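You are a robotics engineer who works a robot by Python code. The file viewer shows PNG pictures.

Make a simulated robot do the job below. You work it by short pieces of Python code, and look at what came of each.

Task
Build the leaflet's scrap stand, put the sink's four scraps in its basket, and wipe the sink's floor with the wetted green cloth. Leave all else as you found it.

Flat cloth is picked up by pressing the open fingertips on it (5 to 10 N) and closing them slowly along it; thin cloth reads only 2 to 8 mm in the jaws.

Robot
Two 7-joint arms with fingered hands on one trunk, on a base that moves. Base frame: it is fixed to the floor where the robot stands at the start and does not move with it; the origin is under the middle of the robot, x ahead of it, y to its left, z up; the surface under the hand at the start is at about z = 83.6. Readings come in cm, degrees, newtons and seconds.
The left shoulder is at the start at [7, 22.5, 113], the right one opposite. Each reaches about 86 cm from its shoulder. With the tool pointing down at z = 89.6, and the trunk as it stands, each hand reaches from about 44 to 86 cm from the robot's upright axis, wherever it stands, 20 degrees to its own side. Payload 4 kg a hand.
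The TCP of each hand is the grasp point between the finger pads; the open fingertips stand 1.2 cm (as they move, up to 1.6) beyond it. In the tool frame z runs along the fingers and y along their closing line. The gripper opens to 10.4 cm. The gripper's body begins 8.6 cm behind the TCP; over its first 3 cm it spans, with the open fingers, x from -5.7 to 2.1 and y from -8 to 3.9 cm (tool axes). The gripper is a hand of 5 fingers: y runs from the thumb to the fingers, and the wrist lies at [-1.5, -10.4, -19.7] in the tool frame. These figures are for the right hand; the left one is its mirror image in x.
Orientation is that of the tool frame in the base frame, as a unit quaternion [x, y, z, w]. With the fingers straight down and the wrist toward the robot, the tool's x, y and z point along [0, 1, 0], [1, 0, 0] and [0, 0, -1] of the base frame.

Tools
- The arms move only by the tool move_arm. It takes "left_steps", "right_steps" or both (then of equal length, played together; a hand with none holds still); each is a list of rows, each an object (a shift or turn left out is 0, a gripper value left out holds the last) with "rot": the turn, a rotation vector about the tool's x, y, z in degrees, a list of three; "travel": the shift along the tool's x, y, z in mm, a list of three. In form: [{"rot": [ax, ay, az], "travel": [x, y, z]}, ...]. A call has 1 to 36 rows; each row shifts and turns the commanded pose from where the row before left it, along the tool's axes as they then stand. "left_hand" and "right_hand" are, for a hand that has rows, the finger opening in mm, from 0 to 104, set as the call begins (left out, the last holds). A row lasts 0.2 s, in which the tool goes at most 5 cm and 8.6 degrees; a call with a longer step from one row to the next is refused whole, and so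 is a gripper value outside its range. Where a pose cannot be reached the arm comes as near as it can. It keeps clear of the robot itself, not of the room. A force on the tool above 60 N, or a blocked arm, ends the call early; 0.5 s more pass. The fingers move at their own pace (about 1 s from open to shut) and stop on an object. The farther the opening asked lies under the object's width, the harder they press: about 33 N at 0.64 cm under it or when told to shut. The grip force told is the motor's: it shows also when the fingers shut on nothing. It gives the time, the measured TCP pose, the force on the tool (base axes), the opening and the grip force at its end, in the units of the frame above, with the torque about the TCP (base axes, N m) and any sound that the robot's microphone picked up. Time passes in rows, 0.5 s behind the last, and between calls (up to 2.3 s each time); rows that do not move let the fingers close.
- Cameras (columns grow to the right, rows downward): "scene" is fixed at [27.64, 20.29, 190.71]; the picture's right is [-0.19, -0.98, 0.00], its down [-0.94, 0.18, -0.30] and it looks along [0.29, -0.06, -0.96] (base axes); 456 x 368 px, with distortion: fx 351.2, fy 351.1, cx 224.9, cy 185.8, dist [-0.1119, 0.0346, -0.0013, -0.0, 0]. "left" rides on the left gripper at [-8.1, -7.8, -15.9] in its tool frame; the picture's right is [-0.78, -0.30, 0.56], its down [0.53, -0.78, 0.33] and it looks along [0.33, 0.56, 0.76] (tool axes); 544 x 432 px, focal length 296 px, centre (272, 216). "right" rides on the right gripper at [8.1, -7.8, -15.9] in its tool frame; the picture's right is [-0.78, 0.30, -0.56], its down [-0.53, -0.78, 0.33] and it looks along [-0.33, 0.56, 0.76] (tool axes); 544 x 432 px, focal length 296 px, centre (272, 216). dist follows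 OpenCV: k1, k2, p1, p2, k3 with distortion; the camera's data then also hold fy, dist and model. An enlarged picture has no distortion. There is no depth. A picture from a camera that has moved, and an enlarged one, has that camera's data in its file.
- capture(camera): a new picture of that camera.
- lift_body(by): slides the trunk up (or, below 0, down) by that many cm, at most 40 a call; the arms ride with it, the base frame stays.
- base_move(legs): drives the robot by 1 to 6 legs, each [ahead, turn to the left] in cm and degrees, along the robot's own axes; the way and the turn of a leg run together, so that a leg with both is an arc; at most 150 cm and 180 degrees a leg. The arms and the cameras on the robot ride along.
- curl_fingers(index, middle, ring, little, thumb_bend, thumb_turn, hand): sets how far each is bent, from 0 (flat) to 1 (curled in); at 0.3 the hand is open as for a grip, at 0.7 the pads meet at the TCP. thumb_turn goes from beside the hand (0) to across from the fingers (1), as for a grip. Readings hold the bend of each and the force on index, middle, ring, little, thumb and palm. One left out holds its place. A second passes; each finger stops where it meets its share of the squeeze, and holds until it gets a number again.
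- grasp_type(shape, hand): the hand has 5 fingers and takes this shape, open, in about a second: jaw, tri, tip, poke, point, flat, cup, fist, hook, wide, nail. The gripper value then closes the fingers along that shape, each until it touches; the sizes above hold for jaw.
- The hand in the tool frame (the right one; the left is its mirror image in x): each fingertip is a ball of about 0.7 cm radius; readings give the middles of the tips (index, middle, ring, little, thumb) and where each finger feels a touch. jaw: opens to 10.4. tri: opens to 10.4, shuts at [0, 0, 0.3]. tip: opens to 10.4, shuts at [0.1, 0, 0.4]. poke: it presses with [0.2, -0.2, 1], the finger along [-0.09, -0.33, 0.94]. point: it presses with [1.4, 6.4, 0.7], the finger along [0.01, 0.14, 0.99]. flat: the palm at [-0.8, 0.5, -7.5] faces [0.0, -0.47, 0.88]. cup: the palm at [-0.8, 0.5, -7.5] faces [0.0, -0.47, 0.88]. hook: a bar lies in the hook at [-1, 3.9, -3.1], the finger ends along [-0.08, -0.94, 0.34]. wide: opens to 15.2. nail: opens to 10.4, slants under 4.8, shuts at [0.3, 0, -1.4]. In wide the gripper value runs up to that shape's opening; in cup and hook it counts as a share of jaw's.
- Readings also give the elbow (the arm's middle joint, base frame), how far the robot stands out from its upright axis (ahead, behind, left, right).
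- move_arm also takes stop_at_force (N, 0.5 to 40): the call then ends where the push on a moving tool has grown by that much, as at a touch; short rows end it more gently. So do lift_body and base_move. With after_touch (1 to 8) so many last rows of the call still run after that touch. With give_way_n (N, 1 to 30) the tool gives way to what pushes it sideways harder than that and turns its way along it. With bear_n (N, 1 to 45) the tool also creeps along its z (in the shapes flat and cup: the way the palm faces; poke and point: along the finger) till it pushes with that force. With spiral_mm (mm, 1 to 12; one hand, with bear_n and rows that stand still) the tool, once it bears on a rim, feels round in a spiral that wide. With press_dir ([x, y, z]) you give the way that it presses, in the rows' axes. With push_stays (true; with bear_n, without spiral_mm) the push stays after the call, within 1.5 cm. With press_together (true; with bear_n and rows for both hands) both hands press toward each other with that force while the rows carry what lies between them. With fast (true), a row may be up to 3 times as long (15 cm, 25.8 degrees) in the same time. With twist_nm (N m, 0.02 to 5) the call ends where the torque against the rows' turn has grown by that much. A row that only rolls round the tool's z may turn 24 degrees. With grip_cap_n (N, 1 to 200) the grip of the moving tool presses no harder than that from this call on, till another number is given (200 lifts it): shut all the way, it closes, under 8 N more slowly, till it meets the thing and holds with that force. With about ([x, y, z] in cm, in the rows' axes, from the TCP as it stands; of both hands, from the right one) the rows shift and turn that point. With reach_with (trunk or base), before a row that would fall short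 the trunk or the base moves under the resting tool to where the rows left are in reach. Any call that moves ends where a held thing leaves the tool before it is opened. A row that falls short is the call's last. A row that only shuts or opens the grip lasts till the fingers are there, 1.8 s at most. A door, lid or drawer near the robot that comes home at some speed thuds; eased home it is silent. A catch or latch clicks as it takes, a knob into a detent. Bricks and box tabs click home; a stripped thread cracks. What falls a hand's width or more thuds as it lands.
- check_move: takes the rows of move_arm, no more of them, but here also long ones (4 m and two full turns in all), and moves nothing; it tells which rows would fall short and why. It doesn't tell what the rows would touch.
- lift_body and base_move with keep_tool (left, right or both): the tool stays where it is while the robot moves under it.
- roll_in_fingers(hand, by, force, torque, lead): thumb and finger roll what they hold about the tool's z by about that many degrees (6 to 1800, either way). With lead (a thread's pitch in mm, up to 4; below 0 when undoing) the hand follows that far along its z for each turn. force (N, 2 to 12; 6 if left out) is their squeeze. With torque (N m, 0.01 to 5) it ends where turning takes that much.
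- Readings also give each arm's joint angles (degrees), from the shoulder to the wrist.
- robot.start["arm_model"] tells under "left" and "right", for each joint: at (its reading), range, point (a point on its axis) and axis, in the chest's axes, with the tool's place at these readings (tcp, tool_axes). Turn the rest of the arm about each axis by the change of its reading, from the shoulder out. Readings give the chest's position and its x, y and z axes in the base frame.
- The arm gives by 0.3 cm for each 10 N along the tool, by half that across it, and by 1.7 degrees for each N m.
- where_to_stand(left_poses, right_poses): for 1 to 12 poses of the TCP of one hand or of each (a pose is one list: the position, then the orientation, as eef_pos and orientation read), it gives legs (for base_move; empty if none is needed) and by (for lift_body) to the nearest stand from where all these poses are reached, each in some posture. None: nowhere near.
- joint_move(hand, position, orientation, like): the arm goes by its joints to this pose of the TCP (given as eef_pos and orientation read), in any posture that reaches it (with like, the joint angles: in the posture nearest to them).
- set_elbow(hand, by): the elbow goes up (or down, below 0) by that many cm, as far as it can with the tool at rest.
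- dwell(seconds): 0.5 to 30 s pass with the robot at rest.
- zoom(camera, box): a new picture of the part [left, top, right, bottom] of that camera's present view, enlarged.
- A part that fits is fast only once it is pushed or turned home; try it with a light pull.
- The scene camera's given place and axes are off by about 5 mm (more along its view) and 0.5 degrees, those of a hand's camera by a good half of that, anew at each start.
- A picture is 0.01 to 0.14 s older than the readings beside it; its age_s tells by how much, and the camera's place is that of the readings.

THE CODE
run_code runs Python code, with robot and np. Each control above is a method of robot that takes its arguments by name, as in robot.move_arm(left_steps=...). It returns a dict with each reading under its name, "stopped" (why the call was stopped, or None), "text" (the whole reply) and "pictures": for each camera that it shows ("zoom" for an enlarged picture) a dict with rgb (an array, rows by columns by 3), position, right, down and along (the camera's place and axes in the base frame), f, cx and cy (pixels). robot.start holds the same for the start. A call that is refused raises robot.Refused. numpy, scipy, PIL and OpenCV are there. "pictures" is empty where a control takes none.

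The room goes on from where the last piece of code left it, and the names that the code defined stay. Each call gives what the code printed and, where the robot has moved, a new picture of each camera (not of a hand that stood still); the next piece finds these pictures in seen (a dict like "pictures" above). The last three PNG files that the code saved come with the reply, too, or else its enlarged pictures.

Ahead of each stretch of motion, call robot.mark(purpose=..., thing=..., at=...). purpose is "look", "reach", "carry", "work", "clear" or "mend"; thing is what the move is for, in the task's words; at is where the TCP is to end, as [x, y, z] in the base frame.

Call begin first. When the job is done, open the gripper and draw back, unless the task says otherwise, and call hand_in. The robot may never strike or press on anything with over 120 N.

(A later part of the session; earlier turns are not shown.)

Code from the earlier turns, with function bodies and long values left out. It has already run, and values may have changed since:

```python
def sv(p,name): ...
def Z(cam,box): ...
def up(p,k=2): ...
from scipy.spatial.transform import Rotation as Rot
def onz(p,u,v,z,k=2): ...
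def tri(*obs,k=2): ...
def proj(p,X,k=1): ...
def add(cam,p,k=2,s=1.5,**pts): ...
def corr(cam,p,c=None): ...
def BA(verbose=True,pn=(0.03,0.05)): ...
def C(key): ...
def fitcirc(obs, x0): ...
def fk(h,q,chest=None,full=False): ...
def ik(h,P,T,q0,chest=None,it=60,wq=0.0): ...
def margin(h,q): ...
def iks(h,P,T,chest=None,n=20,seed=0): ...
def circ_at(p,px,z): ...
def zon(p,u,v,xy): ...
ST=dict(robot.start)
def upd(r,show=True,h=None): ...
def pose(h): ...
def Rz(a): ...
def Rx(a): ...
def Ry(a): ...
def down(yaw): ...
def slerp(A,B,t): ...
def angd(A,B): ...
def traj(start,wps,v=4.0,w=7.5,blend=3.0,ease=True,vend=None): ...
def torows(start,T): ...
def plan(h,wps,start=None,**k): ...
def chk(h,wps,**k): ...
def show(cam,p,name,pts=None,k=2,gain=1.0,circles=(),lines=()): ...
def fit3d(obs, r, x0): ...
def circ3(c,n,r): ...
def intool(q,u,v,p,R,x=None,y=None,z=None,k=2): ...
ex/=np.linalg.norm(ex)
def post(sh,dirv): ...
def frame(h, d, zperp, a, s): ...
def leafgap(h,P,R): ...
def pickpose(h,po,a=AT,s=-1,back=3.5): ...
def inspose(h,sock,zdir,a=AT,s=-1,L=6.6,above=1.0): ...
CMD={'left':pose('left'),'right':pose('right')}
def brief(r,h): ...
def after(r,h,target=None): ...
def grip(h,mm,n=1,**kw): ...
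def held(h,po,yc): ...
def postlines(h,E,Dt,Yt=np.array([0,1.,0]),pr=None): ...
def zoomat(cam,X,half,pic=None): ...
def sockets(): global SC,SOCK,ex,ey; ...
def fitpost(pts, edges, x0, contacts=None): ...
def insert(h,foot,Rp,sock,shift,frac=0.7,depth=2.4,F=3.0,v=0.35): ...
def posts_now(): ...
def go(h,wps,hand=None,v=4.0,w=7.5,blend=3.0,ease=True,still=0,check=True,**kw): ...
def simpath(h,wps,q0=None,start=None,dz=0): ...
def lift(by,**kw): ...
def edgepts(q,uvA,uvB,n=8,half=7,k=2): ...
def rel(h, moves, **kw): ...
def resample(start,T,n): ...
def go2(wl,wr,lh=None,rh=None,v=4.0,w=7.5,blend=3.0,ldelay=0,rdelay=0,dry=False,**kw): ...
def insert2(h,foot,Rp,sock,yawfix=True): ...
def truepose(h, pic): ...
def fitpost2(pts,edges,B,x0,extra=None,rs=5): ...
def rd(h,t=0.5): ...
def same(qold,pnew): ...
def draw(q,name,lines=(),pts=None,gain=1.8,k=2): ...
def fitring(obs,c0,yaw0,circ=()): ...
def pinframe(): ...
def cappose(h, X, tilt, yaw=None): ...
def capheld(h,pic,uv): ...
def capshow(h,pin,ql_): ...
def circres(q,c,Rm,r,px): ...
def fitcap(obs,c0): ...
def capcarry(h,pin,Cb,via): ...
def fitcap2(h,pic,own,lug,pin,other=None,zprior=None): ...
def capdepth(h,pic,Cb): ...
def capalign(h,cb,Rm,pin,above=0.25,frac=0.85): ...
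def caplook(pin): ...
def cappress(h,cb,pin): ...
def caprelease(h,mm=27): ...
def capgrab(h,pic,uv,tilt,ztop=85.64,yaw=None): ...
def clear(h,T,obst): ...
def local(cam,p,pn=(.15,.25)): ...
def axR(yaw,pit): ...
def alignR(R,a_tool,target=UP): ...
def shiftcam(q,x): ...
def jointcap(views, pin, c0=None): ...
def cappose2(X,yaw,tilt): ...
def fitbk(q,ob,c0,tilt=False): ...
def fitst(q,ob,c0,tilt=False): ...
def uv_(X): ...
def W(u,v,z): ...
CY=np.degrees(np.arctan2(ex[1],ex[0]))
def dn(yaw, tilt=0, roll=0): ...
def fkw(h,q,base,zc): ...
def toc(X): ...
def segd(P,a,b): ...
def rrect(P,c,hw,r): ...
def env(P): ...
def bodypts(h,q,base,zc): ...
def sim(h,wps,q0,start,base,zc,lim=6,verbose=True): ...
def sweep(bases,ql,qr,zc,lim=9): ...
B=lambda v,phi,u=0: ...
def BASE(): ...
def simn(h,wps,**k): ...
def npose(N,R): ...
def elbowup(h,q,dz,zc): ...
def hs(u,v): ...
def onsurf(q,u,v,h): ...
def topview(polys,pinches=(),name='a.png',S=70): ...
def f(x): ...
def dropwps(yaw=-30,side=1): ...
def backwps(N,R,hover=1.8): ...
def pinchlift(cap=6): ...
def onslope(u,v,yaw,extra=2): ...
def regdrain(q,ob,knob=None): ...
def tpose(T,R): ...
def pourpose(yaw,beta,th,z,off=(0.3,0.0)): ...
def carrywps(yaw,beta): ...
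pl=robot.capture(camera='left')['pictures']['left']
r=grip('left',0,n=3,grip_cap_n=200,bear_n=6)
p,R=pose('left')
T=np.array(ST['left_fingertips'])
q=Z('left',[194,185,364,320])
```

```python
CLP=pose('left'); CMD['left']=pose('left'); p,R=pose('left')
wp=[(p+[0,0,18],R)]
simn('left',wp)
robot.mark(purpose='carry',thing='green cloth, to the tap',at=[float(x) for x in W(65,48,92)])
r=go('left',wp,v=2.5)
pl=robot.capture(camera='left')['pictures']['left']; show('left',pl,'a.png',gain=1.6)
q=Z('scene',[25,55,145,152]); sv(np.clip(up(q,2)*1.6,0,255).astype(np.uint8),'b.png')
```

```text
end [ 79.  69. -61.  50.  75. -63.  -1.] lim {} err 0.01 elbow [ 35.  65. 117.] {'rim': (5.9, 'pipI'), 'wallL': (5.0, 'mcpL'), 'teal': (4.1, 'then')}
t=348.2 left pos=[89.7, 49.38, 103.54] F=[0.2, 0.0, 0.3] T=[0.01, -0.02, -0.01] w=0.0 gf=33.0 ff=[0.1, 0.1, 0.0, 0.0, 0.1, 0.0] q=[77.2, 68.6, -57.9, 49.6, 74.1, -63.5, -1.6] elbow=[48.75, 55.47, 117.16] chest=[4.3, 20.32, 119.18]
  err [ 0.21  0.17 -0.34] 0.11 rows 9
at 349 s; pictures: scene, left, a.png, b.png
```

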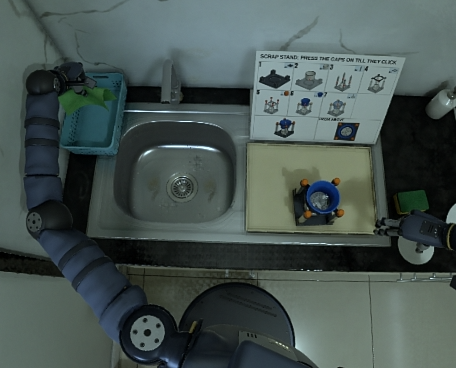

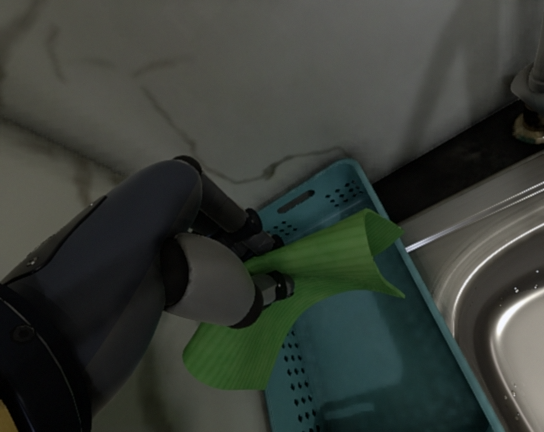

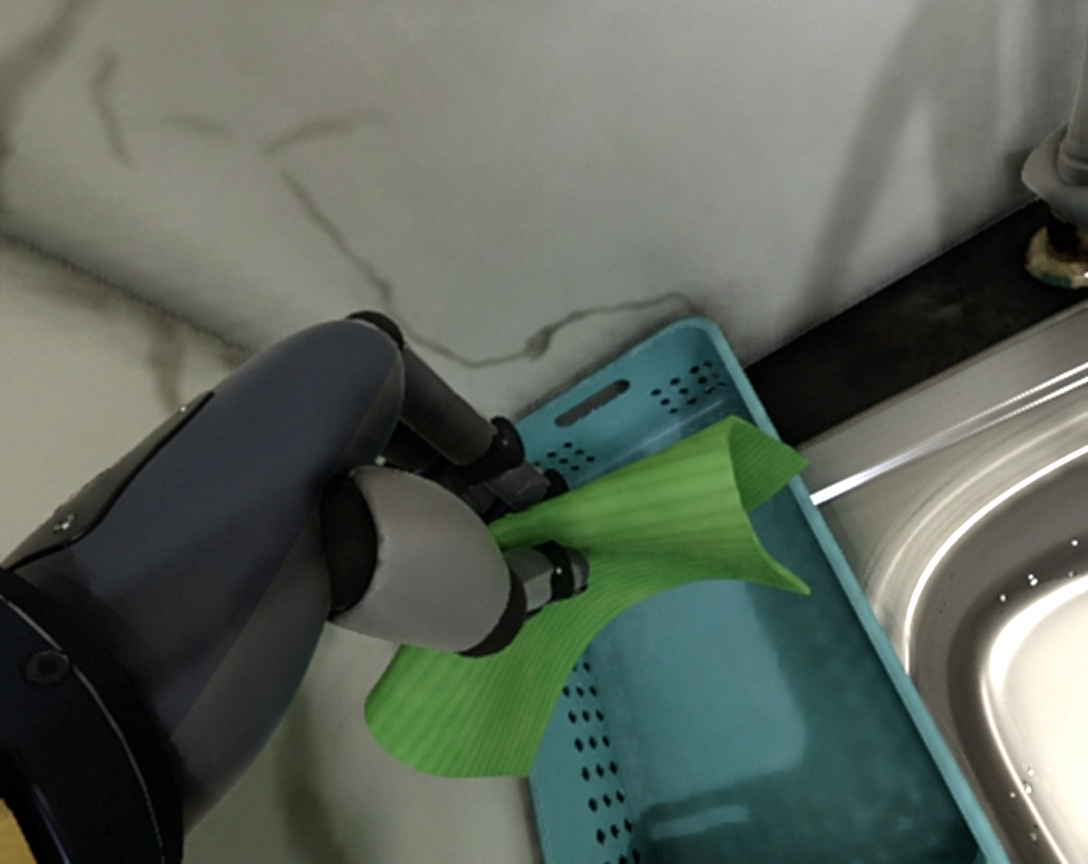

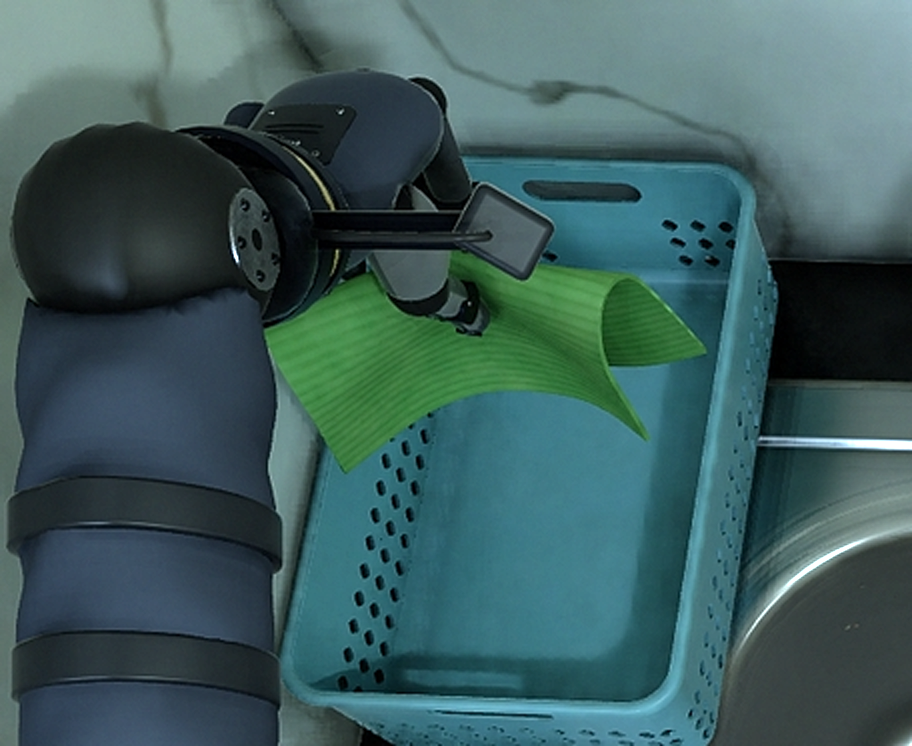

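```python
def rpin(a,pitch,roll=0):
    # right hand, pronated: y to the left; roll>0 lifts y (toward palm down)
    a_,p_=np.radians([a,pitch]); z=W(np.cos(a_)*np.cos(p_),np.sin(a_)*np.cos(p_),-np.sin(p_)); y=W(-np.sin(a_),np.cos(a_),0)
    up_=np.cross(z,y); y=np.cos(np.radians(roll))*y+np.sin(np.radians(roll))*up_
    return np.stack([np.cross(y,z),y,z],1)
PINP=W(81.82,44.67,93.6)
def streamclear(h,q,b,zc):
    N,X,rr=bodypts(h,q,b,zc); d=np.sqrt(np.maximum(X[:,0]-71,0)**2+(X[:,1]-43.8)**2+np.maximum(X[:,2]-108,0)**2)-rr; i=np.argmin(d); return round(d[i],1),N[i]
b0,zc0=BASE(); qr0=ST['right_joint angles']
for phi,zc in ((22,119),(27,119),(22,110)):
  b=np.r_[b0[:2],phi+CY]
  for a,pitch,roll in ((25,15,20),(25,25,0),(25,25,30),(15,20,30),(35,20,20)):
    R=rpin(a,pitch,roll); P=PINP-R@np.array([.05,0,.33])
    print(phi,zc,a,pitch,roll,end='')
    q=sim('right',[(P-12*R[:,2]+W(0,-2,2),R),(P,R)],qr0,None,b,zc,lim=4); print('      stream',streamclear('right',q,b,zc))
```

```text
22 119 25 15 20  end [ 71.  12. -97.  29.  46.  28. -25.] lim {} err 0.01 elbow [ 45.  10. 108.] {'stand': (-0.3, 'elbow'), 'tap': (3.8, 'pipL')}
      stream (np.float64(1.6), 'mcpI')
22 119 25 25 0  end [  67.    7.  -46.   26.  105.  -34. -142.] lim {} err 0.01 elbow [ 44.  12. 107.] {'tap': (1.3, 'mcpL'), 'stand': (3.3, 'elbow')}
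      stream (np.float64(1.7), 'mcpI')
22 119 25 25 30  end [  74.   13. -100.   33.   53.   21.  -15.] lim {} err 0.01 elbow [ 45.   9. 109.] {'stand': (-0.2, 'elbow'), 'tap': (2.6, 'pipL')}
      stream (np.float64(2.3), 'mcpI')
22 119 15 20 30  end [ 54.   7. -42.  40.  -5.   7. -13.] lim {} err 0.0 elbow [ 41.  10. 101.] {'stand': (-3.7, 'fore'), 'tap': (2.3, 'mcpL')}
      stream (np.float64(1.3), 'palm')
22 119 35 20 20  end [  61.    3.  -20.   22.  111.  -43. -159.] lim {4: 10, 7: 6} err 1.17 elbow [ 43.  13. 105.] {'stand': (-2.4, 'elbow'), 'tap': (3.9, 'pipL')}
      stream (np.float64(0.4), 'mcpI')
27 119 25 15 20  end [ 66.  23. -83.  42.  40.  22. -30.] lim {} err 0.01 elbow [ 47.   7. 107.] {'stand': (-1.2, 'elbow'), 'tap': (3.8, 'pipL')}
      stream (np.float64(1.6), 'mcpI')
27 119 25 25 0  end [  63.   19.  -50.   41.  102.  -30. -130.] lim {} err 0.01 elbow [ 46.   9. 106.] {'tap': (1.3, 'mcpL'), 'stand': (3.1, 'elbow')}
      stream (np.float64(1.7), 'mcpI')
27 119 25 25 30  end [ 68.  24. -85.  45.  47.  15. -21.] lim {} err 0.01 elbow [ 47.   6. 108.] {'stand': (-0.5, 'elbow'), 'tap': (2.6, 'pipL')}
      stream (np.float64(2.3), 'mcpI')
27 119 15 20 30  end [ 49.  14. -38.  50. -10.   3.  -8.] lim {} err 0.0 elbow [42.  9. 99.] {'stand': (-4.5, 'elbow'), 'tap': (2.3, 'mcpL')}
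      stream (np.float64(1.3), 'palm')
27 119 35 20 20  end [  58.   12.  -26.   28.  119.  -41. -157.] lim {} err 0.01 elbow [ 44.  11. 104.] {'stand': (-2.6, 'elbow'), 'tap': (3.3, 'pipL')}
      stream (np.float64(1.9), 'mcpI')
22 110 25 15 20  end [  82.   20. -102.   46.   60.   19.  -32.] lim {} err 0.01 elbow [ 47.   6. 105.] {'stand': (-5.0, 'elbow'), 'tap': (3.8, 'pipL')}
      stream (np.float64(1.6), 'mcpI')
22 110 25 25 0  end [  72.   12.  -51.   39.   94.  -36. -120.] lim {} err 0.01 elbow [ 46.   9. 101.] {'stand': (-1.8, 'elbow'), 'tap': (1.3, 'mcpL')}
      stream (np.float64(1.7), 'mcpI')
22 110 25 25 30  end [  86.   19. -107.   48.   71.   14.  -25.] lim {} err 0.01 elbow [ 47.   6. 107.] {'stand': (-5.0, 'elbow'), 'tap': (2.6, 'pipL')}
      stream (np.float64(2.3), 'mcpI')
22 110 15 20 30  end [ 61.  15. -53.  54.   7.  -6. -11.] lim {} err 0.0 elbow [44.  7. 96.] {'stand': (-5.0, 'elbow'), 'tap': (2.3, 'mcpL')}
      stream (np.float64(1.3), 'palm')
22 110 35 20 20  end [  66.    9.  -33.   32.  112.  -40. -142.] lim {} err 0.01 elbow [44. 10. 98.] {'stand': (-5.0, 'elbow'), 'tap': (3.3, 'pipL')}
      stream (np.float64(1.9), 'mcpI')
at 349 s; pictures: none, as the robot has not moved
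```

```python
AX=W(81.8,44.55,89.6)
def swing(P,R,th,fr=1.0):
    # th>0: lever toward the right (-v); hand rolls by fr*th
    G=Rot.from_rotvec(ex*np.radians(th)).as_matrix(); G2=Rot.from_rotvec(ex*np.radians(th*fr)).as_matrix()
    T=P+R@TMR; T2=AX+G@(T-AX); return T2-G2@R@TMR,G2@R
TMR=np.array([.05,0,.33])
print(uv_(swing(PINP,np.eye(3),30)[0]))
import io,contextlib
res=[]
for phi in (25,30,35):
 for zc in (119,125):
  b=np.r_[b0[:2],phi+CY]; ps,Rs=fkw('right',qr0,b,zc)
  for a,pitch,roll in ((25,25,15),(25,20,30),(32,20,15),(32,25,35)):
    R=rpin(a,pitch,roll); P=PINP-R@TMR
    wp=[(W(66,30,101),slerp(Rs,R,.6)),(P-5*R[:,2],R),(P,R)]
    print(phi,zc,a,pitch,roll,end='')
    q=sim('right',wp,qr0,None,b,zc,lim=9); s=[streamclear('right',q,b,zc)[0]]
    for th in (35,-35):
        q2=sim('right',[swing(P,R,th*k/3,.4) for k in(1,2,3)],q,None,b,zc,lim=9,verbose=False); s.append((streamclear('right',q2,b,zc)[0],int(q2[3])))
    print('      stream',s)
```

```text
[81.8 42.7 93.1]
25 119 25 25 15  end [  59.   14.  -41.   39.  108.  -26. -133.] lim {} err 0.01 elbow [ 44.  10. 104.] {'stand': (0.6, 'elbow'), 'tap': (2.4, 'mcpL'), 'rim': (8.8, 'cam'), 'leaf': (8.4, 'wrist')}
      stream [np.float64(2.0), (np.float64(2.6), 36), (np.float64(0.3), 30)]
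25 119 25 20 30  end [ 70.  19. -93.  39.  59.  23. -30.] lim {} err 0.01 elbow [ 46.   8. 108.] {'stand': (1.0, 'elbow'), 'tap': (3.1, 'pipL'), 'rim': (8.5, 'then'), 'leaf': (7.9, 'wrist')}
      stream [np.float64(2.0), (np.float64(2.7), 31), (np.float64(0.2), 36)]
25 119 32 20 15  end [  60.   10.  -29.   28.  115.  -38. -156.] lim {} err 0.01 elbow [ 44.  11. 104.] {'stand': (-1.6, 'elbow'), 'tap': (3.5, 'pipL'), 'rim': (6.2, 'cam'), 'leaf': (5.6, 'wrist')}
      stream [np.float64(1.7), (np.float64(3.0), 18), (np.float64(1.6), 20)]
25 119 32 25 35  end [  56.    8.  -22.   33.  117.  -32. -144.] lim {} err 0.01 elbow [ 43.  12. 102.] {'stand': (-3.2, 'elbow'), 'tap': (2.4, 'pipL'), 'rim': (8.7, 'cam'), 'leaf': (6.1, 'wrist'), 'wallB': (9.0, 'pipL')}
      stream [np.float64(2.4), (np.float64(3.7), 21), (np.float64(1.4), 29)]
25 125 25 25 15  end [  59.    6.  -28.   20.  116.  -32. -160.] lim {} err 0.01 elbow [ 43.  14. 110.] {'tap': (2.5, 'mcpL'), 'stand': (3.8, 'elbow'), 'rim': (8.8, 'cam'), 'leaf': (8.4, 'wrist')}
      stream [np.float64(2.0), (np.float64(2.4), 17), (np.float64(-0.2), 11)]
25 125 25 20 30  end [  65.    6. -104.   13.   57.   37.  -16.] lim {4: 11} err 0.01 elbow [ 43.  14. 111.] {'stand': (5.9, 'fore'), 'tap': (3.1, 'pipL'), 'rim': (8.5, 'then'), 'leaf': (7.9, 'wrist')}
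      stream [np.float64(2.0), (np.float64(1.6), 22), (np.float64(0.2), 10)]
25 125 32 20 15  end [  61.    2.    7.   12.   90.  -45. -172.] lim {4: 10, 7: 0} err 0.96 elbow [ 43.  15. 111.] {'stand': (2.4, 'elbow'), 'tap': (3.9, 'mcpL'), 'rim': (6.3, 'cam'), 'leaf': (6.1, 'wrist')}
      stream [np.float64(1.1), (np.float64(2.2), 20), (np.float64(-0.3), 22)]
25 125 32 25 35  end [  56.    2.   -3.   19.  111.  -39. -160.] lim {7: 8} err 1.25 elbow [ 42.  14. 108.] {'stand': (0.9, 'elbow'), 'tap': (3.1, 'pipL'), 'rim': (8.7, 'cam'), 'leaf': (6.4, 'wrist')}
      stream [np.float64(1.4), (np.float64(2.0), 22), (np.float64(0.0), 3)]
30 119 25 25 15  end [  55.   24.  -44.   49.  107.  -22. -125.] lim {} err 0.01 elbow [ 45.   7. 103.] {'stand': (0.4, 'elbow'), 'tap': (2.4, 'mcpL'), 'rim': (8.8, 'cam'), 'leaf': (8.4, 'wrist')}
      stream [np.float64(2.0), (np.float64(2.6), 46), (np.float64(0.3), 43)]
30 119 25 20 30  end [ 63.  29. -78.  49.  53.  18. -35.] lim {} err 0.01 elbow [ 47.   6. 106.] {'stand': (-0.1, 'elbow'), 'tap': (3.1, 'pipL'), 'rim': (8.4, 'cam'), 'leaf': (7.9, 'wrist')}
      stream [np.float64(2.0), (np.float64(2.7), 43), (np.float64(0.2), 47)]
30 119 32 20 15  end [  54.   19.  -30.   41.  114.  -35. -148.] lim {} err 0.01 elbow [ 45.   9. 102.] {'stand': (-1.9, 'elbow'), 'tap': (3.5, 'pipL'), 'rim': (6.2, 'cam'), 'leaf': (5.6, 'wrist')}
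      stream [np.float64(1.7), (np.float64(3.1), 34), (np.float64(1.6), 38)]
30 119 32 25 35  end [  49.   17.  -22.   44.  115.  -29. -136.] lim {} err 0.01 elbow [ 43.  10. 100.] {'stand': (-3.6, 'elbow'), 'tap': (2.4, 'pipL'), 'rim': (8.7, 'cam'), 'leaf': (6.1, 'wrist'), 'wallB': (9.0, 'pipL')}
      stream [np.float64(2.4), (np.float64(3.7), 37), (np.float64(1.4), 42)]
30 125 25 25 15  end [  52.   16.  -32.   37.  113.  -27. -147.] lim {} err 0.01 elbow [ 44.  11. 107.] {'tap': (2.5, 'mcpL'), 'stand': (3.2, 'elbow'), 'rim': (8.8, 'cam'), 'leaf': (8.4, 'wrist')}
      stream [np.float64(2.0), (np.float64(2.6), 29), (np.float64(0.3), 32)]
30 125 25 20 30  end [ 62.  22. -88.  34.  55.  29. -30.] lim {} err 0.01 elbow [ 46.  10. 111.] {'tap': (3.1, 'pipL'), 'stand': (4.6, 'fore'), 'rim': (8.4, 'cam'), 'leaf': (7.9, 'wrist')}
      stream [np.float64(2.0), (np.float64(2.7), 17), (np.float64(0.2), 34)]
30 125 32 20 15  end [  55.   13.  -22.   23.  120.  -41. -168.] lim {7: 4} err 0.01 elbow [ 44.  13. 108.] {'tap': (3.5, 'pipL'), 'stand': (1.6, 'elbow'), 'rim': (6.2, 'cam'), 'leaf': (5.6, 'wrist')}
      stream [np.float64(1.7), (np.float64(2.7), 24), (np.float64(1.6), 21)]
30 125 32 25 35  end [  51.   11.  -13.   27.  121.  -36. -156.] lim {} err 0.01 elbow [ 43.  13. 106.] {'tap': (2.4, 'pipL'), 'stand': (0.1, 'elbow'), 'rim': (8.7, 'cam'), 'leaf': (6.1, 'wrist'), 'wallB': (9.0, 'pipL')}
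      stream [np.float64(2.4), (np.float64(3.5), 9), (np.float64(1.4), 27)]
35 119 25 25 15  end [  52.   33.  -46.   57.  108.  -18. -119.] lim {} err 0.01 elbow [ 47.   6. 103.] {'tap': (2.5, 'mcpL'), 'stand': (0.5, 'elbow'), 'rim': (8.8, 'cam'), 'leaf': (8.4, 'wrist')}
      stream [np.float64(2.0), (np.float64(2.6), 54), (np.float64(0.3), 53)]
35 119 25 20 30  end [ 55.  37. -65.  57.  45.  13. -35.] lim {} err 0.01 elbow [ 48.   5. 104.] {'stand': (-1.2, 'elbow'), 'tap': (3.1, 'pipL'), 'rim': (8.4, 'cam'), 'leaf': (7.9, 'wrist')}
      stream [np.float64(2.0), (np.float64(2.7), 51), (np.float64(0.2), 56)]
35 119 32 20 15  end [  48.   28.  -30.   50.  115.  -31. -143.] lim {} err 0.01 elbow [ 46.   8. 101.] {'stand': (-2.2, 'elbow'), 'tap': (3.5, 'pipL'), 'rim': (6.2, 'cam'), 'leaf': (5.6, 'wrist')}
      stream [np.float64(1.7), (np.float64(3.1), 44), (np.float64(1.6), 48)]
35 119 32 25 35  end [  44.   24.  -21.   53.  114.  -26. -130.] lim {} err 0.01 elbow [44.  9. 98.] {'stand': (-4.3, 'elbow'), 'tap': (2.4, 'pipL'), 'rim': (8.7, 'cam'), 'leaf': (6.1, 'wrist'), 'wallB': (9.0, 'pipL')}
      stream [np.float64(2.4), (np.float64(3.7), 46), (np.float64(1.4), 51)]
35 125 25 25 15  end [  46.   25.  -32.   47.  112.  -23. -139.] lim {} err 0.01 elbow [ 45.   9. 105.] {'tap': (2.4, 'mcpL'), 'stand': (2.9, 'elbow'), 'rim': (8.8, 'cam'), 'leaf': (8.4, 'wrist')}
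      stream [np.float64(2.0), (np.float64(2.6), 41), (np.float64(0.3), 44)]
35 125 25 20 30  end [ 56.  32. -74.  45.  50.  24. -35.] lim {} err 0.01 elbow [ 47.   7. 109.] {'tap': (3.1, 'pipL'), 'stand': (3.4, 'fore'), 'rim': (8.4, 'cam'), 'leaf': (7.9, 'wrist')}
      stream [np.float64(2.0), (np.float64(2.7), 34), (np.float64(0.2), 45)]
35 125 32 20 15  end [  47.   22.  -23.   38.  120.  -36. -160.] lim {7: 12} err 0.01 elbow [ 44.  11. 105.] {'tap': (3.5, 'pipL'), 'stand': (1.3, 'elbow'), 'rim': (6.2, 'cam'), 'leaf': (5.6, 'wrist')}
      stream [np.float64(1.7), (np.float64(3.0), 28), (np.float64(1.6), 37)]
35 125 32 25 35  end [  44.   18.  -13.   40.  121.  -33. -149.] lim {} err 0.01 elbow [ 43.  12. 104.] {'tap': (2.4, 'pipL'), 'stand': (-0.7, 'elbow'), 'rim': (8.7, 'cam'), 'leaf': (6.1, 'wrist'), 'wallB': (9.0, 'pipL')}
      stream [np.float64(2.4), (np.float64(3.7), 26), (np.float64(1.4), 40)]
at 349 s; pictures: none, as the robot has not moved
```

```python
CMD['left']=pose('left'); p,R0=pose('left')
def lpin(a,pitch,roll=0):
    a_,p_=np.radians([a,pitch]); z=W(np.cos(a_)*np.cos(p_),np.sin(a_)*np.cos(p_),-np.sin(p_)); y=W(np.sin(a_),-np.cos(a_),0)
    up_=np.cross(y,z); y=np.cos(np.radians(roll))*y+np.sin(np.radians(roll))*up_
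    return np.stack([np.cross(y,z),y,z],1)
TMR=np.array([-.05,0,.33])
b,zc=BASE()
for yaw in (-60,-90):
    R=dn(yaw,1.5)
    wp=[(W(69,59,101),slerp(R0,R,.35)),(W(65,48,84),slerp(R0,R,.85)),(W(65,44,73),R),(W(65,44,66.3),R)]
    print('yaw',yaw); q=simn('left',wp)
    for a,pitch,roll in ((-10,45,0),(-15,40,15),(-20,35,25),(-15,30,30),(-20,45,25)):
        Rt=lpin(a,pitch,roll); P=PINP-Rt@TMR
        print('  tap',a,pitch,roll,end='')
        q1=sim('left',[(W(65,44,74),R),(W(68,48,90),slerp(R,Rt,.6)),(P-5*Rt[:,2],Rt),(P,Rt)],q,None,b,zc,lim=5); s=[streamclear('left',q1,b,zc)]
        for th in (35,-35):
            print('       ',end=''); q2=sim('left',[swing(P,Rt,th*k/3,.4) for k in(1,2,3)],q1,None,b,zc,lim=4); s.append(streamclear('left',q2,b,zc))
        print('      stream',[(float(a),b) for a,b in s])
```

```text
yaw -60
  end [ 38.  49. -61.  48. 118. -41. -77.] lim {} err 0.0 elbow [ 34.  58. 102.] {'wallL': (3.3, 'elbow'), 'rim': (4.3, 'mcpL'), 'teal': (4.5, 'wrist')}
  tap -10 45 0  end [  62.   50.  -49.   42.  114.  -60. -127.] lim {} err 0.0 elbow [ 40.  57. 110.] {'rim': (4.5, 'mcpL'), 'teal': (4.7, 'wrist'), 'tap': (1.0, 'palmL')}
         end [  67.   50.  -59.   51.   99.  -56. -114.] lim {} err 0.0 elbow [ 40.  57. 111.] {'tap': (-0.8, 'heel')}
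         end [  64.   44.  -41.   19.  125.  -72. -142.] lim {} err 0.01 elbow [ 41.  54. 110.] {'tap': (1.4, 'pipL'), 'teal': (2.6, 'cam')}
      stream [(2.9, 'palm'), (0.8, 'heel'), (2.7, 'upper')]
  tap -15 40 15  end [  54.   52.  -42.   45.  125.  -54. -129.] lim {} err 0.0 elbow [ 38.  59. 108.] {'rim': (4.5, 'mcpL'), 'teal': (4.7, 'wrist'), 'wallL': (4.3, 'elbow'), 'tap': (1.5, 'pipL')}
         end [  59.   53.  -53.   55.  110.  -47. -117.] lim {} err 0.0 elbow [ 38.  59. 109.] {'tap': (1.5, 'heel')}
         end [  56.   45.  -34.   24.  135.  -68. -141.] lim {} err 0.01 elbow [ 40.  56. 107.] {'tap': (1.5, 'pipL'), 'teal': (2.2, 'cam')}
      stream [(2.6, 'upper'), (0.4, 'palm'), (1.9, 'upper')]
  tap -20 35 25  end [  50.   50.  -36.   42.  134.  -55. -136.] lim {} err 0.0 elbow [ 37.  58. 106.] {'rim': (4.4, 'mcpL'), 'teal': (4.7, 'wrist'), 'wallL': (4.0, 'elbow'), 'tap': (1.8, 'pipL')}
         end [  53.   53.  -46.   53.  121.  -46. -125.] lim {} err 0.0 elbow [ 37.  59. 108.] {'tap': (1.7, 'pipL')}
         end [  58.   42.  -31.   13.  141.  -73. -147.] lim {4: 11} err 0.01 elbow [ 41.  54. 107.] {'tap': (2.0, 'pipL'), 'teal': (1.9, 'brk')}
      stream [(2.0, 'upper'), (0.6, 'palm'), (1.5, 'upper')]
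  tap -15 30 30  end [  40.   51.  -29.   52.  140.  -43. -137.] lim {} err 0.0 elbow [ 35.  60. 104.] {'rim': (4.4, 'mcpL'), 'teal': (4.7, 'wrist'), 'wallL': (3.4, 'elbow'), 'tap': (2.3, 'pipL')}
         end [  45.   55.  -42.   61.  127.  -33. -128.] lim {} err 0.0 elbow [ 35.  61. 106.] {'tap': (2.2, 'pipL')}
         end [  41.   46.  -21.   37.  149.  -56. -144.] lim {} err 0.0 elbow [ 36.  57. 103.] {'teal': (-0.0, 'wrist'), 'tap': (2.6, 'pipL')}
      stream [(1.5, 'upper'), (-0.4, 'palm'), (0.5, 'upper')]
  tap -20 45 25  end [  58.   49.  -43.   38.  126.  -59. -124.] lim {} err 0.0 elbow [ 39.  57. 108.] {'rim': (4.5, 'mcpL'), 'teal': (4.6, 'wrist'), 'wallL': (4.6, 'elbow'), 'tap': (0.6, 'pipL')}
         end [  61.   51.  -53.   50.  113.  -51. -112.] lim {} err 0.0 elbow [ 39.  58. 110.] {'tap': (0.7, 'pipL')}
         end [  61.   42.  -32.   15.  131.  -74. -135.] lim {4: 5} err 0.71 elbow [ 41.  54. 109.] {'tap': (0.8, 'pipL'), 'teal': (3.0, 'cam')}
      stream [(2.6, 'upper'), (1.2, 'palm'), (2.1, 'upper')]
yaw -90
  end [  53.   29.  -58.    4.  115.  -74. -119.] lim {4: 2} err 0.98 elbow [ 41.  47. 102.] {'wallL': (3.9, 'elbow'), 'teal': (2.8, 'wrist'), 'rim': (4.4, 'wrist')}
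  tap -10 45 0  end [  78.   34.  -42.    2.  105.  -75. -146.] lim {4: 0} err 6.71 elbow [ 45.  49. 115.] {'rim': (3.1, 'mcpL'), 'teal': (1.8, 'wrist'), 'tap': (0.1, 'pipL')}
         end [  81.   29.  -49.    2.   95.  -71. -141.] lim {4: 0} err 3.31 elbow [ 45.  45. 116.] {'tap': (0.2, 'pipL')}
         end [  72.   38.  -33.    2.  114.  -78. -149.] lim {4: 0} err 0.99 elbow [ 43.  51. 113.] {'tap': (0.1, 'pipL'), 'teal': (2.5, 'cam')}
      stream [(3.3, 'elbow'), (3.1, 'elbow'), (2.7, 'upper')]
  tap -15 40 15  end [  73.   36.  -34.    2.  113.  -75. -147.] lim {4: 0} err 6.93 elbow [ 44.  50. 113.] {'rim': (3.1, 'mcpL'), 'teal': (1.2, 'wrist'), 'tap': (-0.2, 'pipL')}
         end [  77.   32.  -40.    2.  103.  -70. -144.] lim {4: 0} err 3.89 elbow [ 45.  47. 114.] {'tap': (-0.5, 'pipL')}
         end [  67.   39.  -25.    2.  121.  -77. -149.] lim {4: 0} err 1.28 elbow [ 43.  52. 111.] {'teal': (1.8, 'cam'), 'tap': (0.2, 'pipL')}
      stream [(2.6, 'upper'), (2.3, 'elbow'), (1.9, 'upper')]
  tap -20 35 25  end [  70.   37.  -28.    2.  119.  -76. -150.] lim {4: 0} err 6.78 elbow [ 43.  51. 111.] {'rim': (3.1, 'mcpL'), 'teal': (0.7, 'wrist'), 'tap': (0.7, 'pipL')}
         end [  74.   34.  -34.    2.  110.  -72. -149.] lim {4: 0} err 3.63 elbow [ 44.  48. 113.] {'teal': (3.7, 'cam'), 'tap': (-0.2, 'pipL')}
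         end [  64.   39.  -19.    2.  127.  -78. -150.] lim {4: 0} err 0.86 elbow [ 42.  52. 109.] {'teal': (1.9, 'brk'), 'tap': (1.2, 'pipL')}
      stream [(1.8, 'upper'), (1.8, 'elbow'), (1.3, 'upper')]
  tap -15 30 30  end [  66.   36.  -20.    2.  123.  -73. -154.] lim {4: 0} err 7.84 elbow [ 43.  51. 110.] {'rim': (3.0, 'mcpL'), 'teal': (0.1, 'cam'), 'tap': (0.9, 'pipL')}
         end [  70.   34.  -25.    2.  114.  -69. -155.] lim {4: 0} err 5.07 elbow [ 44.  49. 111.] {'teal': (3.4, 'wrist'), 'tap': (-1.0, 'pipL')}
         end [  60.   37.  -11.    2.  130.  -75. -152.] lim {4: 0} err 2.45 elbow [ 42.  52. 108.] {'teal': (-0.6, 'wrist'), 'tap': (1.3, 'pipL')}
      stream [(1.0, 'upper'), (1.2, 'elbow'), (0.6, 'upper')]
  tap -20 45 25  end [  74.   36.  -35.    2.  114.  -75. -139.] lim {4: 0} err 6.29 elbow [ 44.  50. 113.] {'rim': (3.0, 'mcpL'), 'teal': (1.1, 'wrist'), 'tap': (-0.4, 'pipL')}
         end [  78.   32.  -42.    2.  104.  -71. -136.] lim {4: 0} err 3.08 elbow [ 45.  47. 115.] {'tap': (-0.8, 'pipL')}
         end [  61.   41.  -22.   15.  122.  -75. -134.] lim {4: 0} err 0.74 elbow [ 41.  54. 108.] {'tap': (0.2, 'pipL'), 'teal': (3.0, 'cam')}
      stream [(2.6, 'upper'), (2.4, 'elbow'), (1.8, 'upper')]
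at 349 s; pictures: none, as the robot has not moved
```

```python
Rw=dn(-55,1.5); PW=W(65.8,44,67.6)
wp=[(W(70,60,102),slerp(R0,Rw,.3)),(W(65.5,49,86),slerp(R0,Rw,.85)),(W(65,44.5,75),Rw),(PW,Rw)]
simn('left',wp)
robot.mark(purpose='carry',thing='green cloth, under the tap',at=[float(x) for x in W(65.8,44,66.4)])
r=go('left',wp,v=4,w=7,blend=4)
pl=robot.capture(camera='left')['pictures']['left']; show('left',pl,'a.png',gain=1.6,pts={'S':W(70.4,43.8,65.3)})
q=Z('scene',[110,120,250,233]); sv(np.clip(up(q,2)*1.6,0,255).astype(np.uint8),'b.png')
```

```text
end [ 39.  51. -62.  52. 115. -37. -68.] lim {} err 0.0 elbow [ 34.  59. 103.] {'wallL': (3.5, 'elbow'), 'rim': (3.7, 'mcpL'), 'teal': (5.0, 'wrist')}
t=351.8 left pos=[73.64, 27.44, 67.51] F=[-0.3, -0.8, 0.5] T=[0.0, 0.04, 0.01] w=0.0 gf=32.9 ff=[0.0, 0.1, 0.0, 0.0, 0.0, 0.0] q=[40.1, 51.3, -64.7, 53.4, 116.8, -35.8, -67.6] elbow=[46.85, 49.68, 102.79] chest=[4.27, 20.31, 119.17]
  err [-0.45 -0.41 -0.09] 0.36 rows 14
at 352 s; pictures: scene, left, a.png, b.png
```

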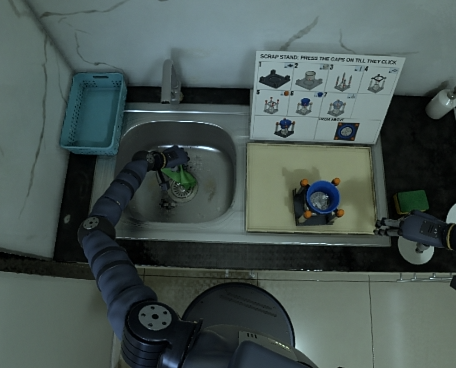

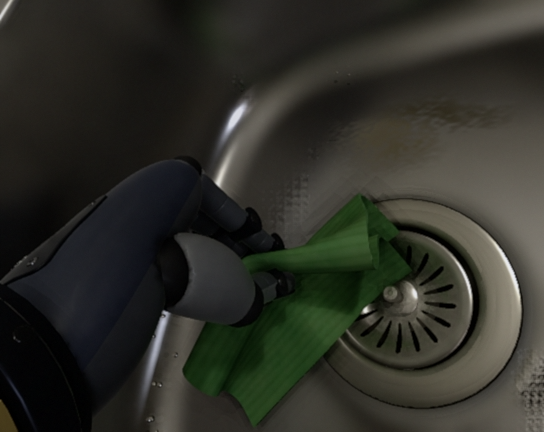

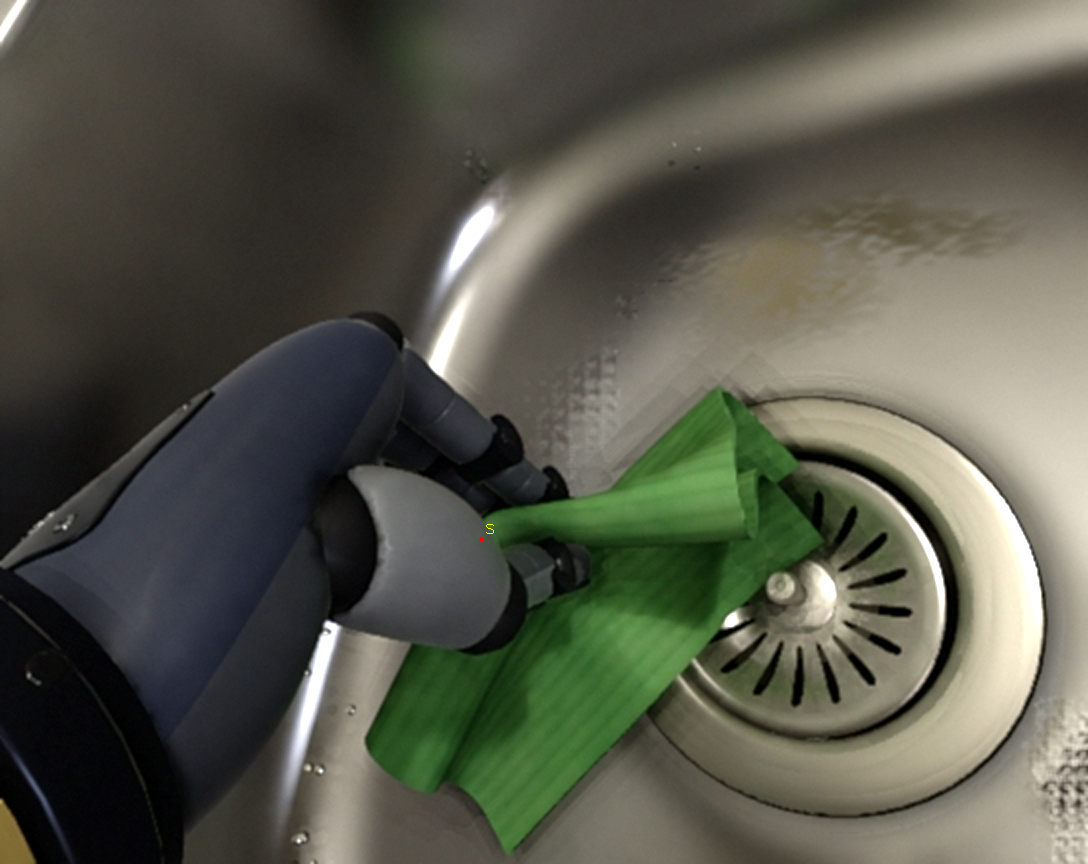

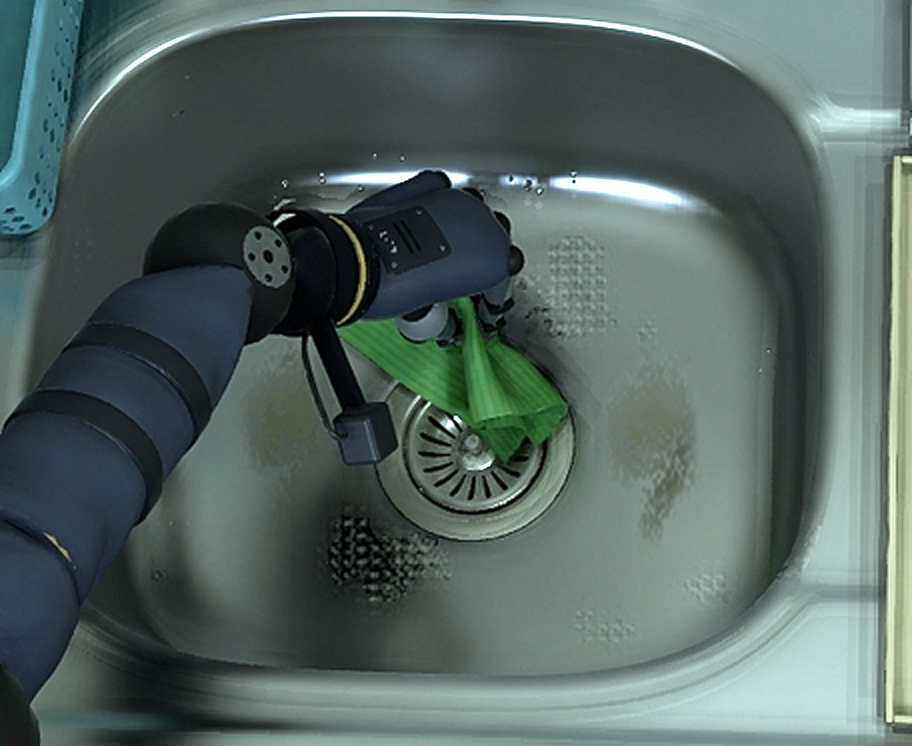

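```python
ql=corr('left',pl); p,R=pose('left'); print(uv_(p))
for n,(u,v) in dict(thumbcornerR=(822,541),thumbcornerL=(510,852),foldL=(450,785),farR=(725,390),farmid=(615,485),tuck=(795,465)).items():
    X=onz(ql,u,v,65.2); print(n,uv_(X),np.round(R.T@(X-p),1))
qs=corr('scene',q)
for n,(u,v) in dict(farR=(568,405),farmid=(505,340),thR=(505,462),thL=(335,330)).items():
    X=onz(qs,u,v,65.2); print(n,uv_(X),np.round(R.T@(X-p),1))
qz=Z('left',[160,170,430,432]); sv(np.clip(up(qz,2)*2.0,0,255).astype(np.uint8),'a.png')
qz=Z('scene',[150,138,226,199]); sv(np.clip(up(qz,2)*2.0,0,255).astype(np.uint8),'b.png')
```

```text
[65.5 43.5 67.5]
thumbcornerR [58.  42.4 65.2] [-6.8 -3.4  2.3]
thumbcornerL [66.  53.2 65.2] [ 6.1 -7.6  2.1]
foldL [69.  52.3 65.2] [ 8.  -5.2  2.1]
farR [61.4 37.6 65.2] [-6.7  2.4  2.4]
farmid [64.9 41.2 65.2] [-1.8  1.5  2.4]
tuck [58.9 40.2 65.2] [-7.3 -1.1  2.3]
farR [61.3 38.  65.2] [-6.5  2.   2.4]
farmid [65.2 42.  65.2] [-1.1  1.   2.3]
thR [57.7 41.5 65.2] [-7.5 -2.9  2.3]
thL [65.4 52.  65.2] [ 4.9 -7.   2.1]
at 352 s; pictures: a.png, b.png
```

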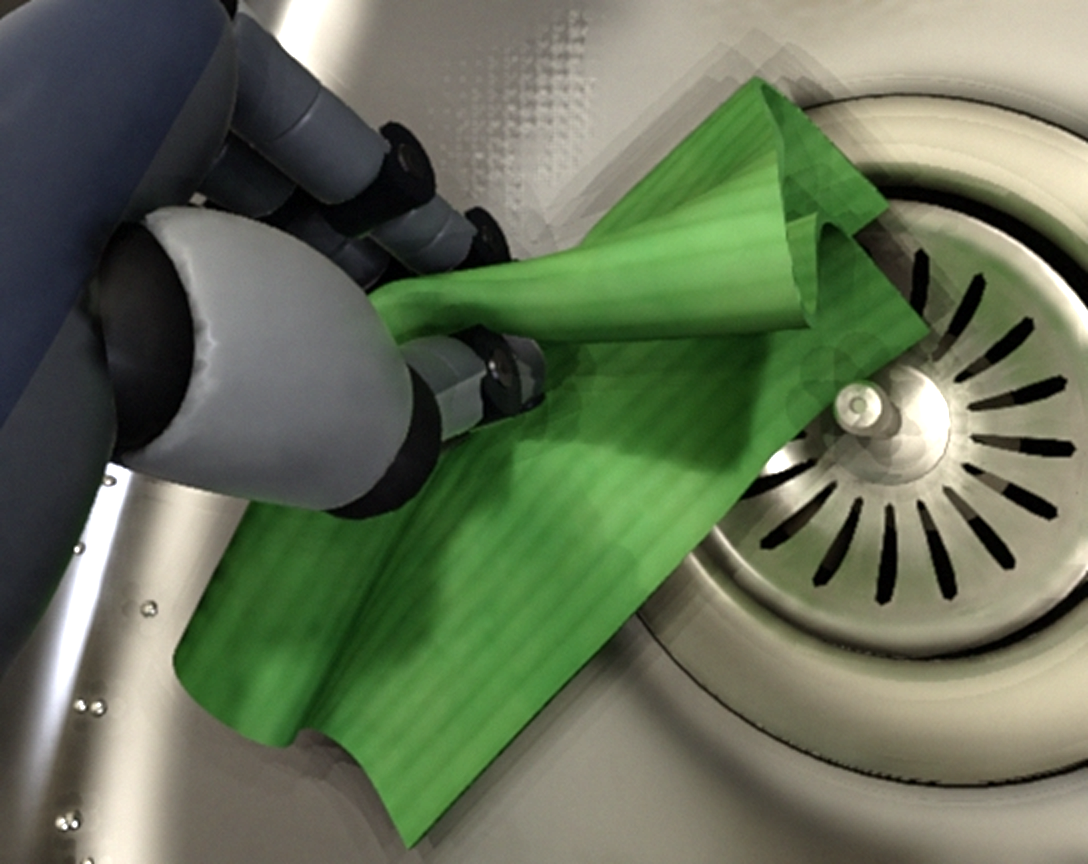

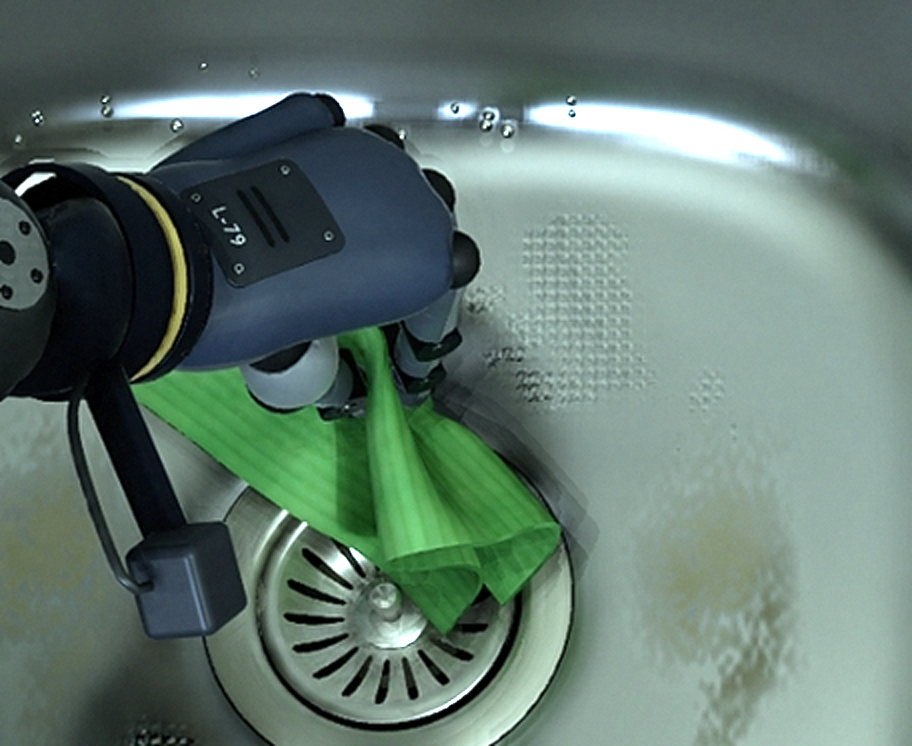

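```python
CMD['left']=pose('left'); PW=W(67.2,40.2,66.9)
simn('left',[(PW,Rw)])
r=go('left',[(PW,Rw)],v=1.5,stop_at_force=6)
robot.mark(purpose='clear',thing='green cloth',at=[float(x) for x in PW+[0,0,8]])
r=grip('left',56,n=2)
pl=robot.capture(camera='left')['pictures']['left']; show('left',pl,'a.png',gain=1.8,pts={'S':W(70.4,43.8,65.3)})
qz=Z('scene',[150,130,226,191]); draw(corr('scene',qz),'b.png',pts={'S':W(70.4,43.8,65.3)})
```

```text
end [ 43.  46. -67.  49. 114. -35. -66.] lim {} err 0.01 elbow [ 36.  56. 102.] {'rim': (2.3, 'mcpL')}
t=353.7 left pos=[74.6, 24.25, 66.95] F=[-0.1, 0.3, 0.8] T=[-0.02, 0.05, 0.04] w=0.0 gf=33.1 ff=[0.0, 0.0, 0.0, 0.1, 0.0, 0.0] q=[43.0, 46.4, -65.9, 49.3, 113.5, -35.6, -65.7] elbow=[47.95, 47.35, 102.19] chest=[4.27, 20.3, 119.17]
  err [0.01 0.42 0.05] 0.53 rows 4
t=355.1 left pos=[74.67, 24.21, 66.84] F=[0.05, 0.12, 0.62] T=[0.0, 0.0, 0.0] w=5.62 gf=0.1 ff=[0.0, 0.0, 0.0, 0.0, 0.0, 0.0] q=[42.9, 46.2, -65.8, 49.1, 113.6, -35.6, -66.0] elbow=[48.06, 46.89, 101.74] chest=[4.28, 20.31, 119.17]
at 355 s; pictures: scene, left, a.png, b.png
```

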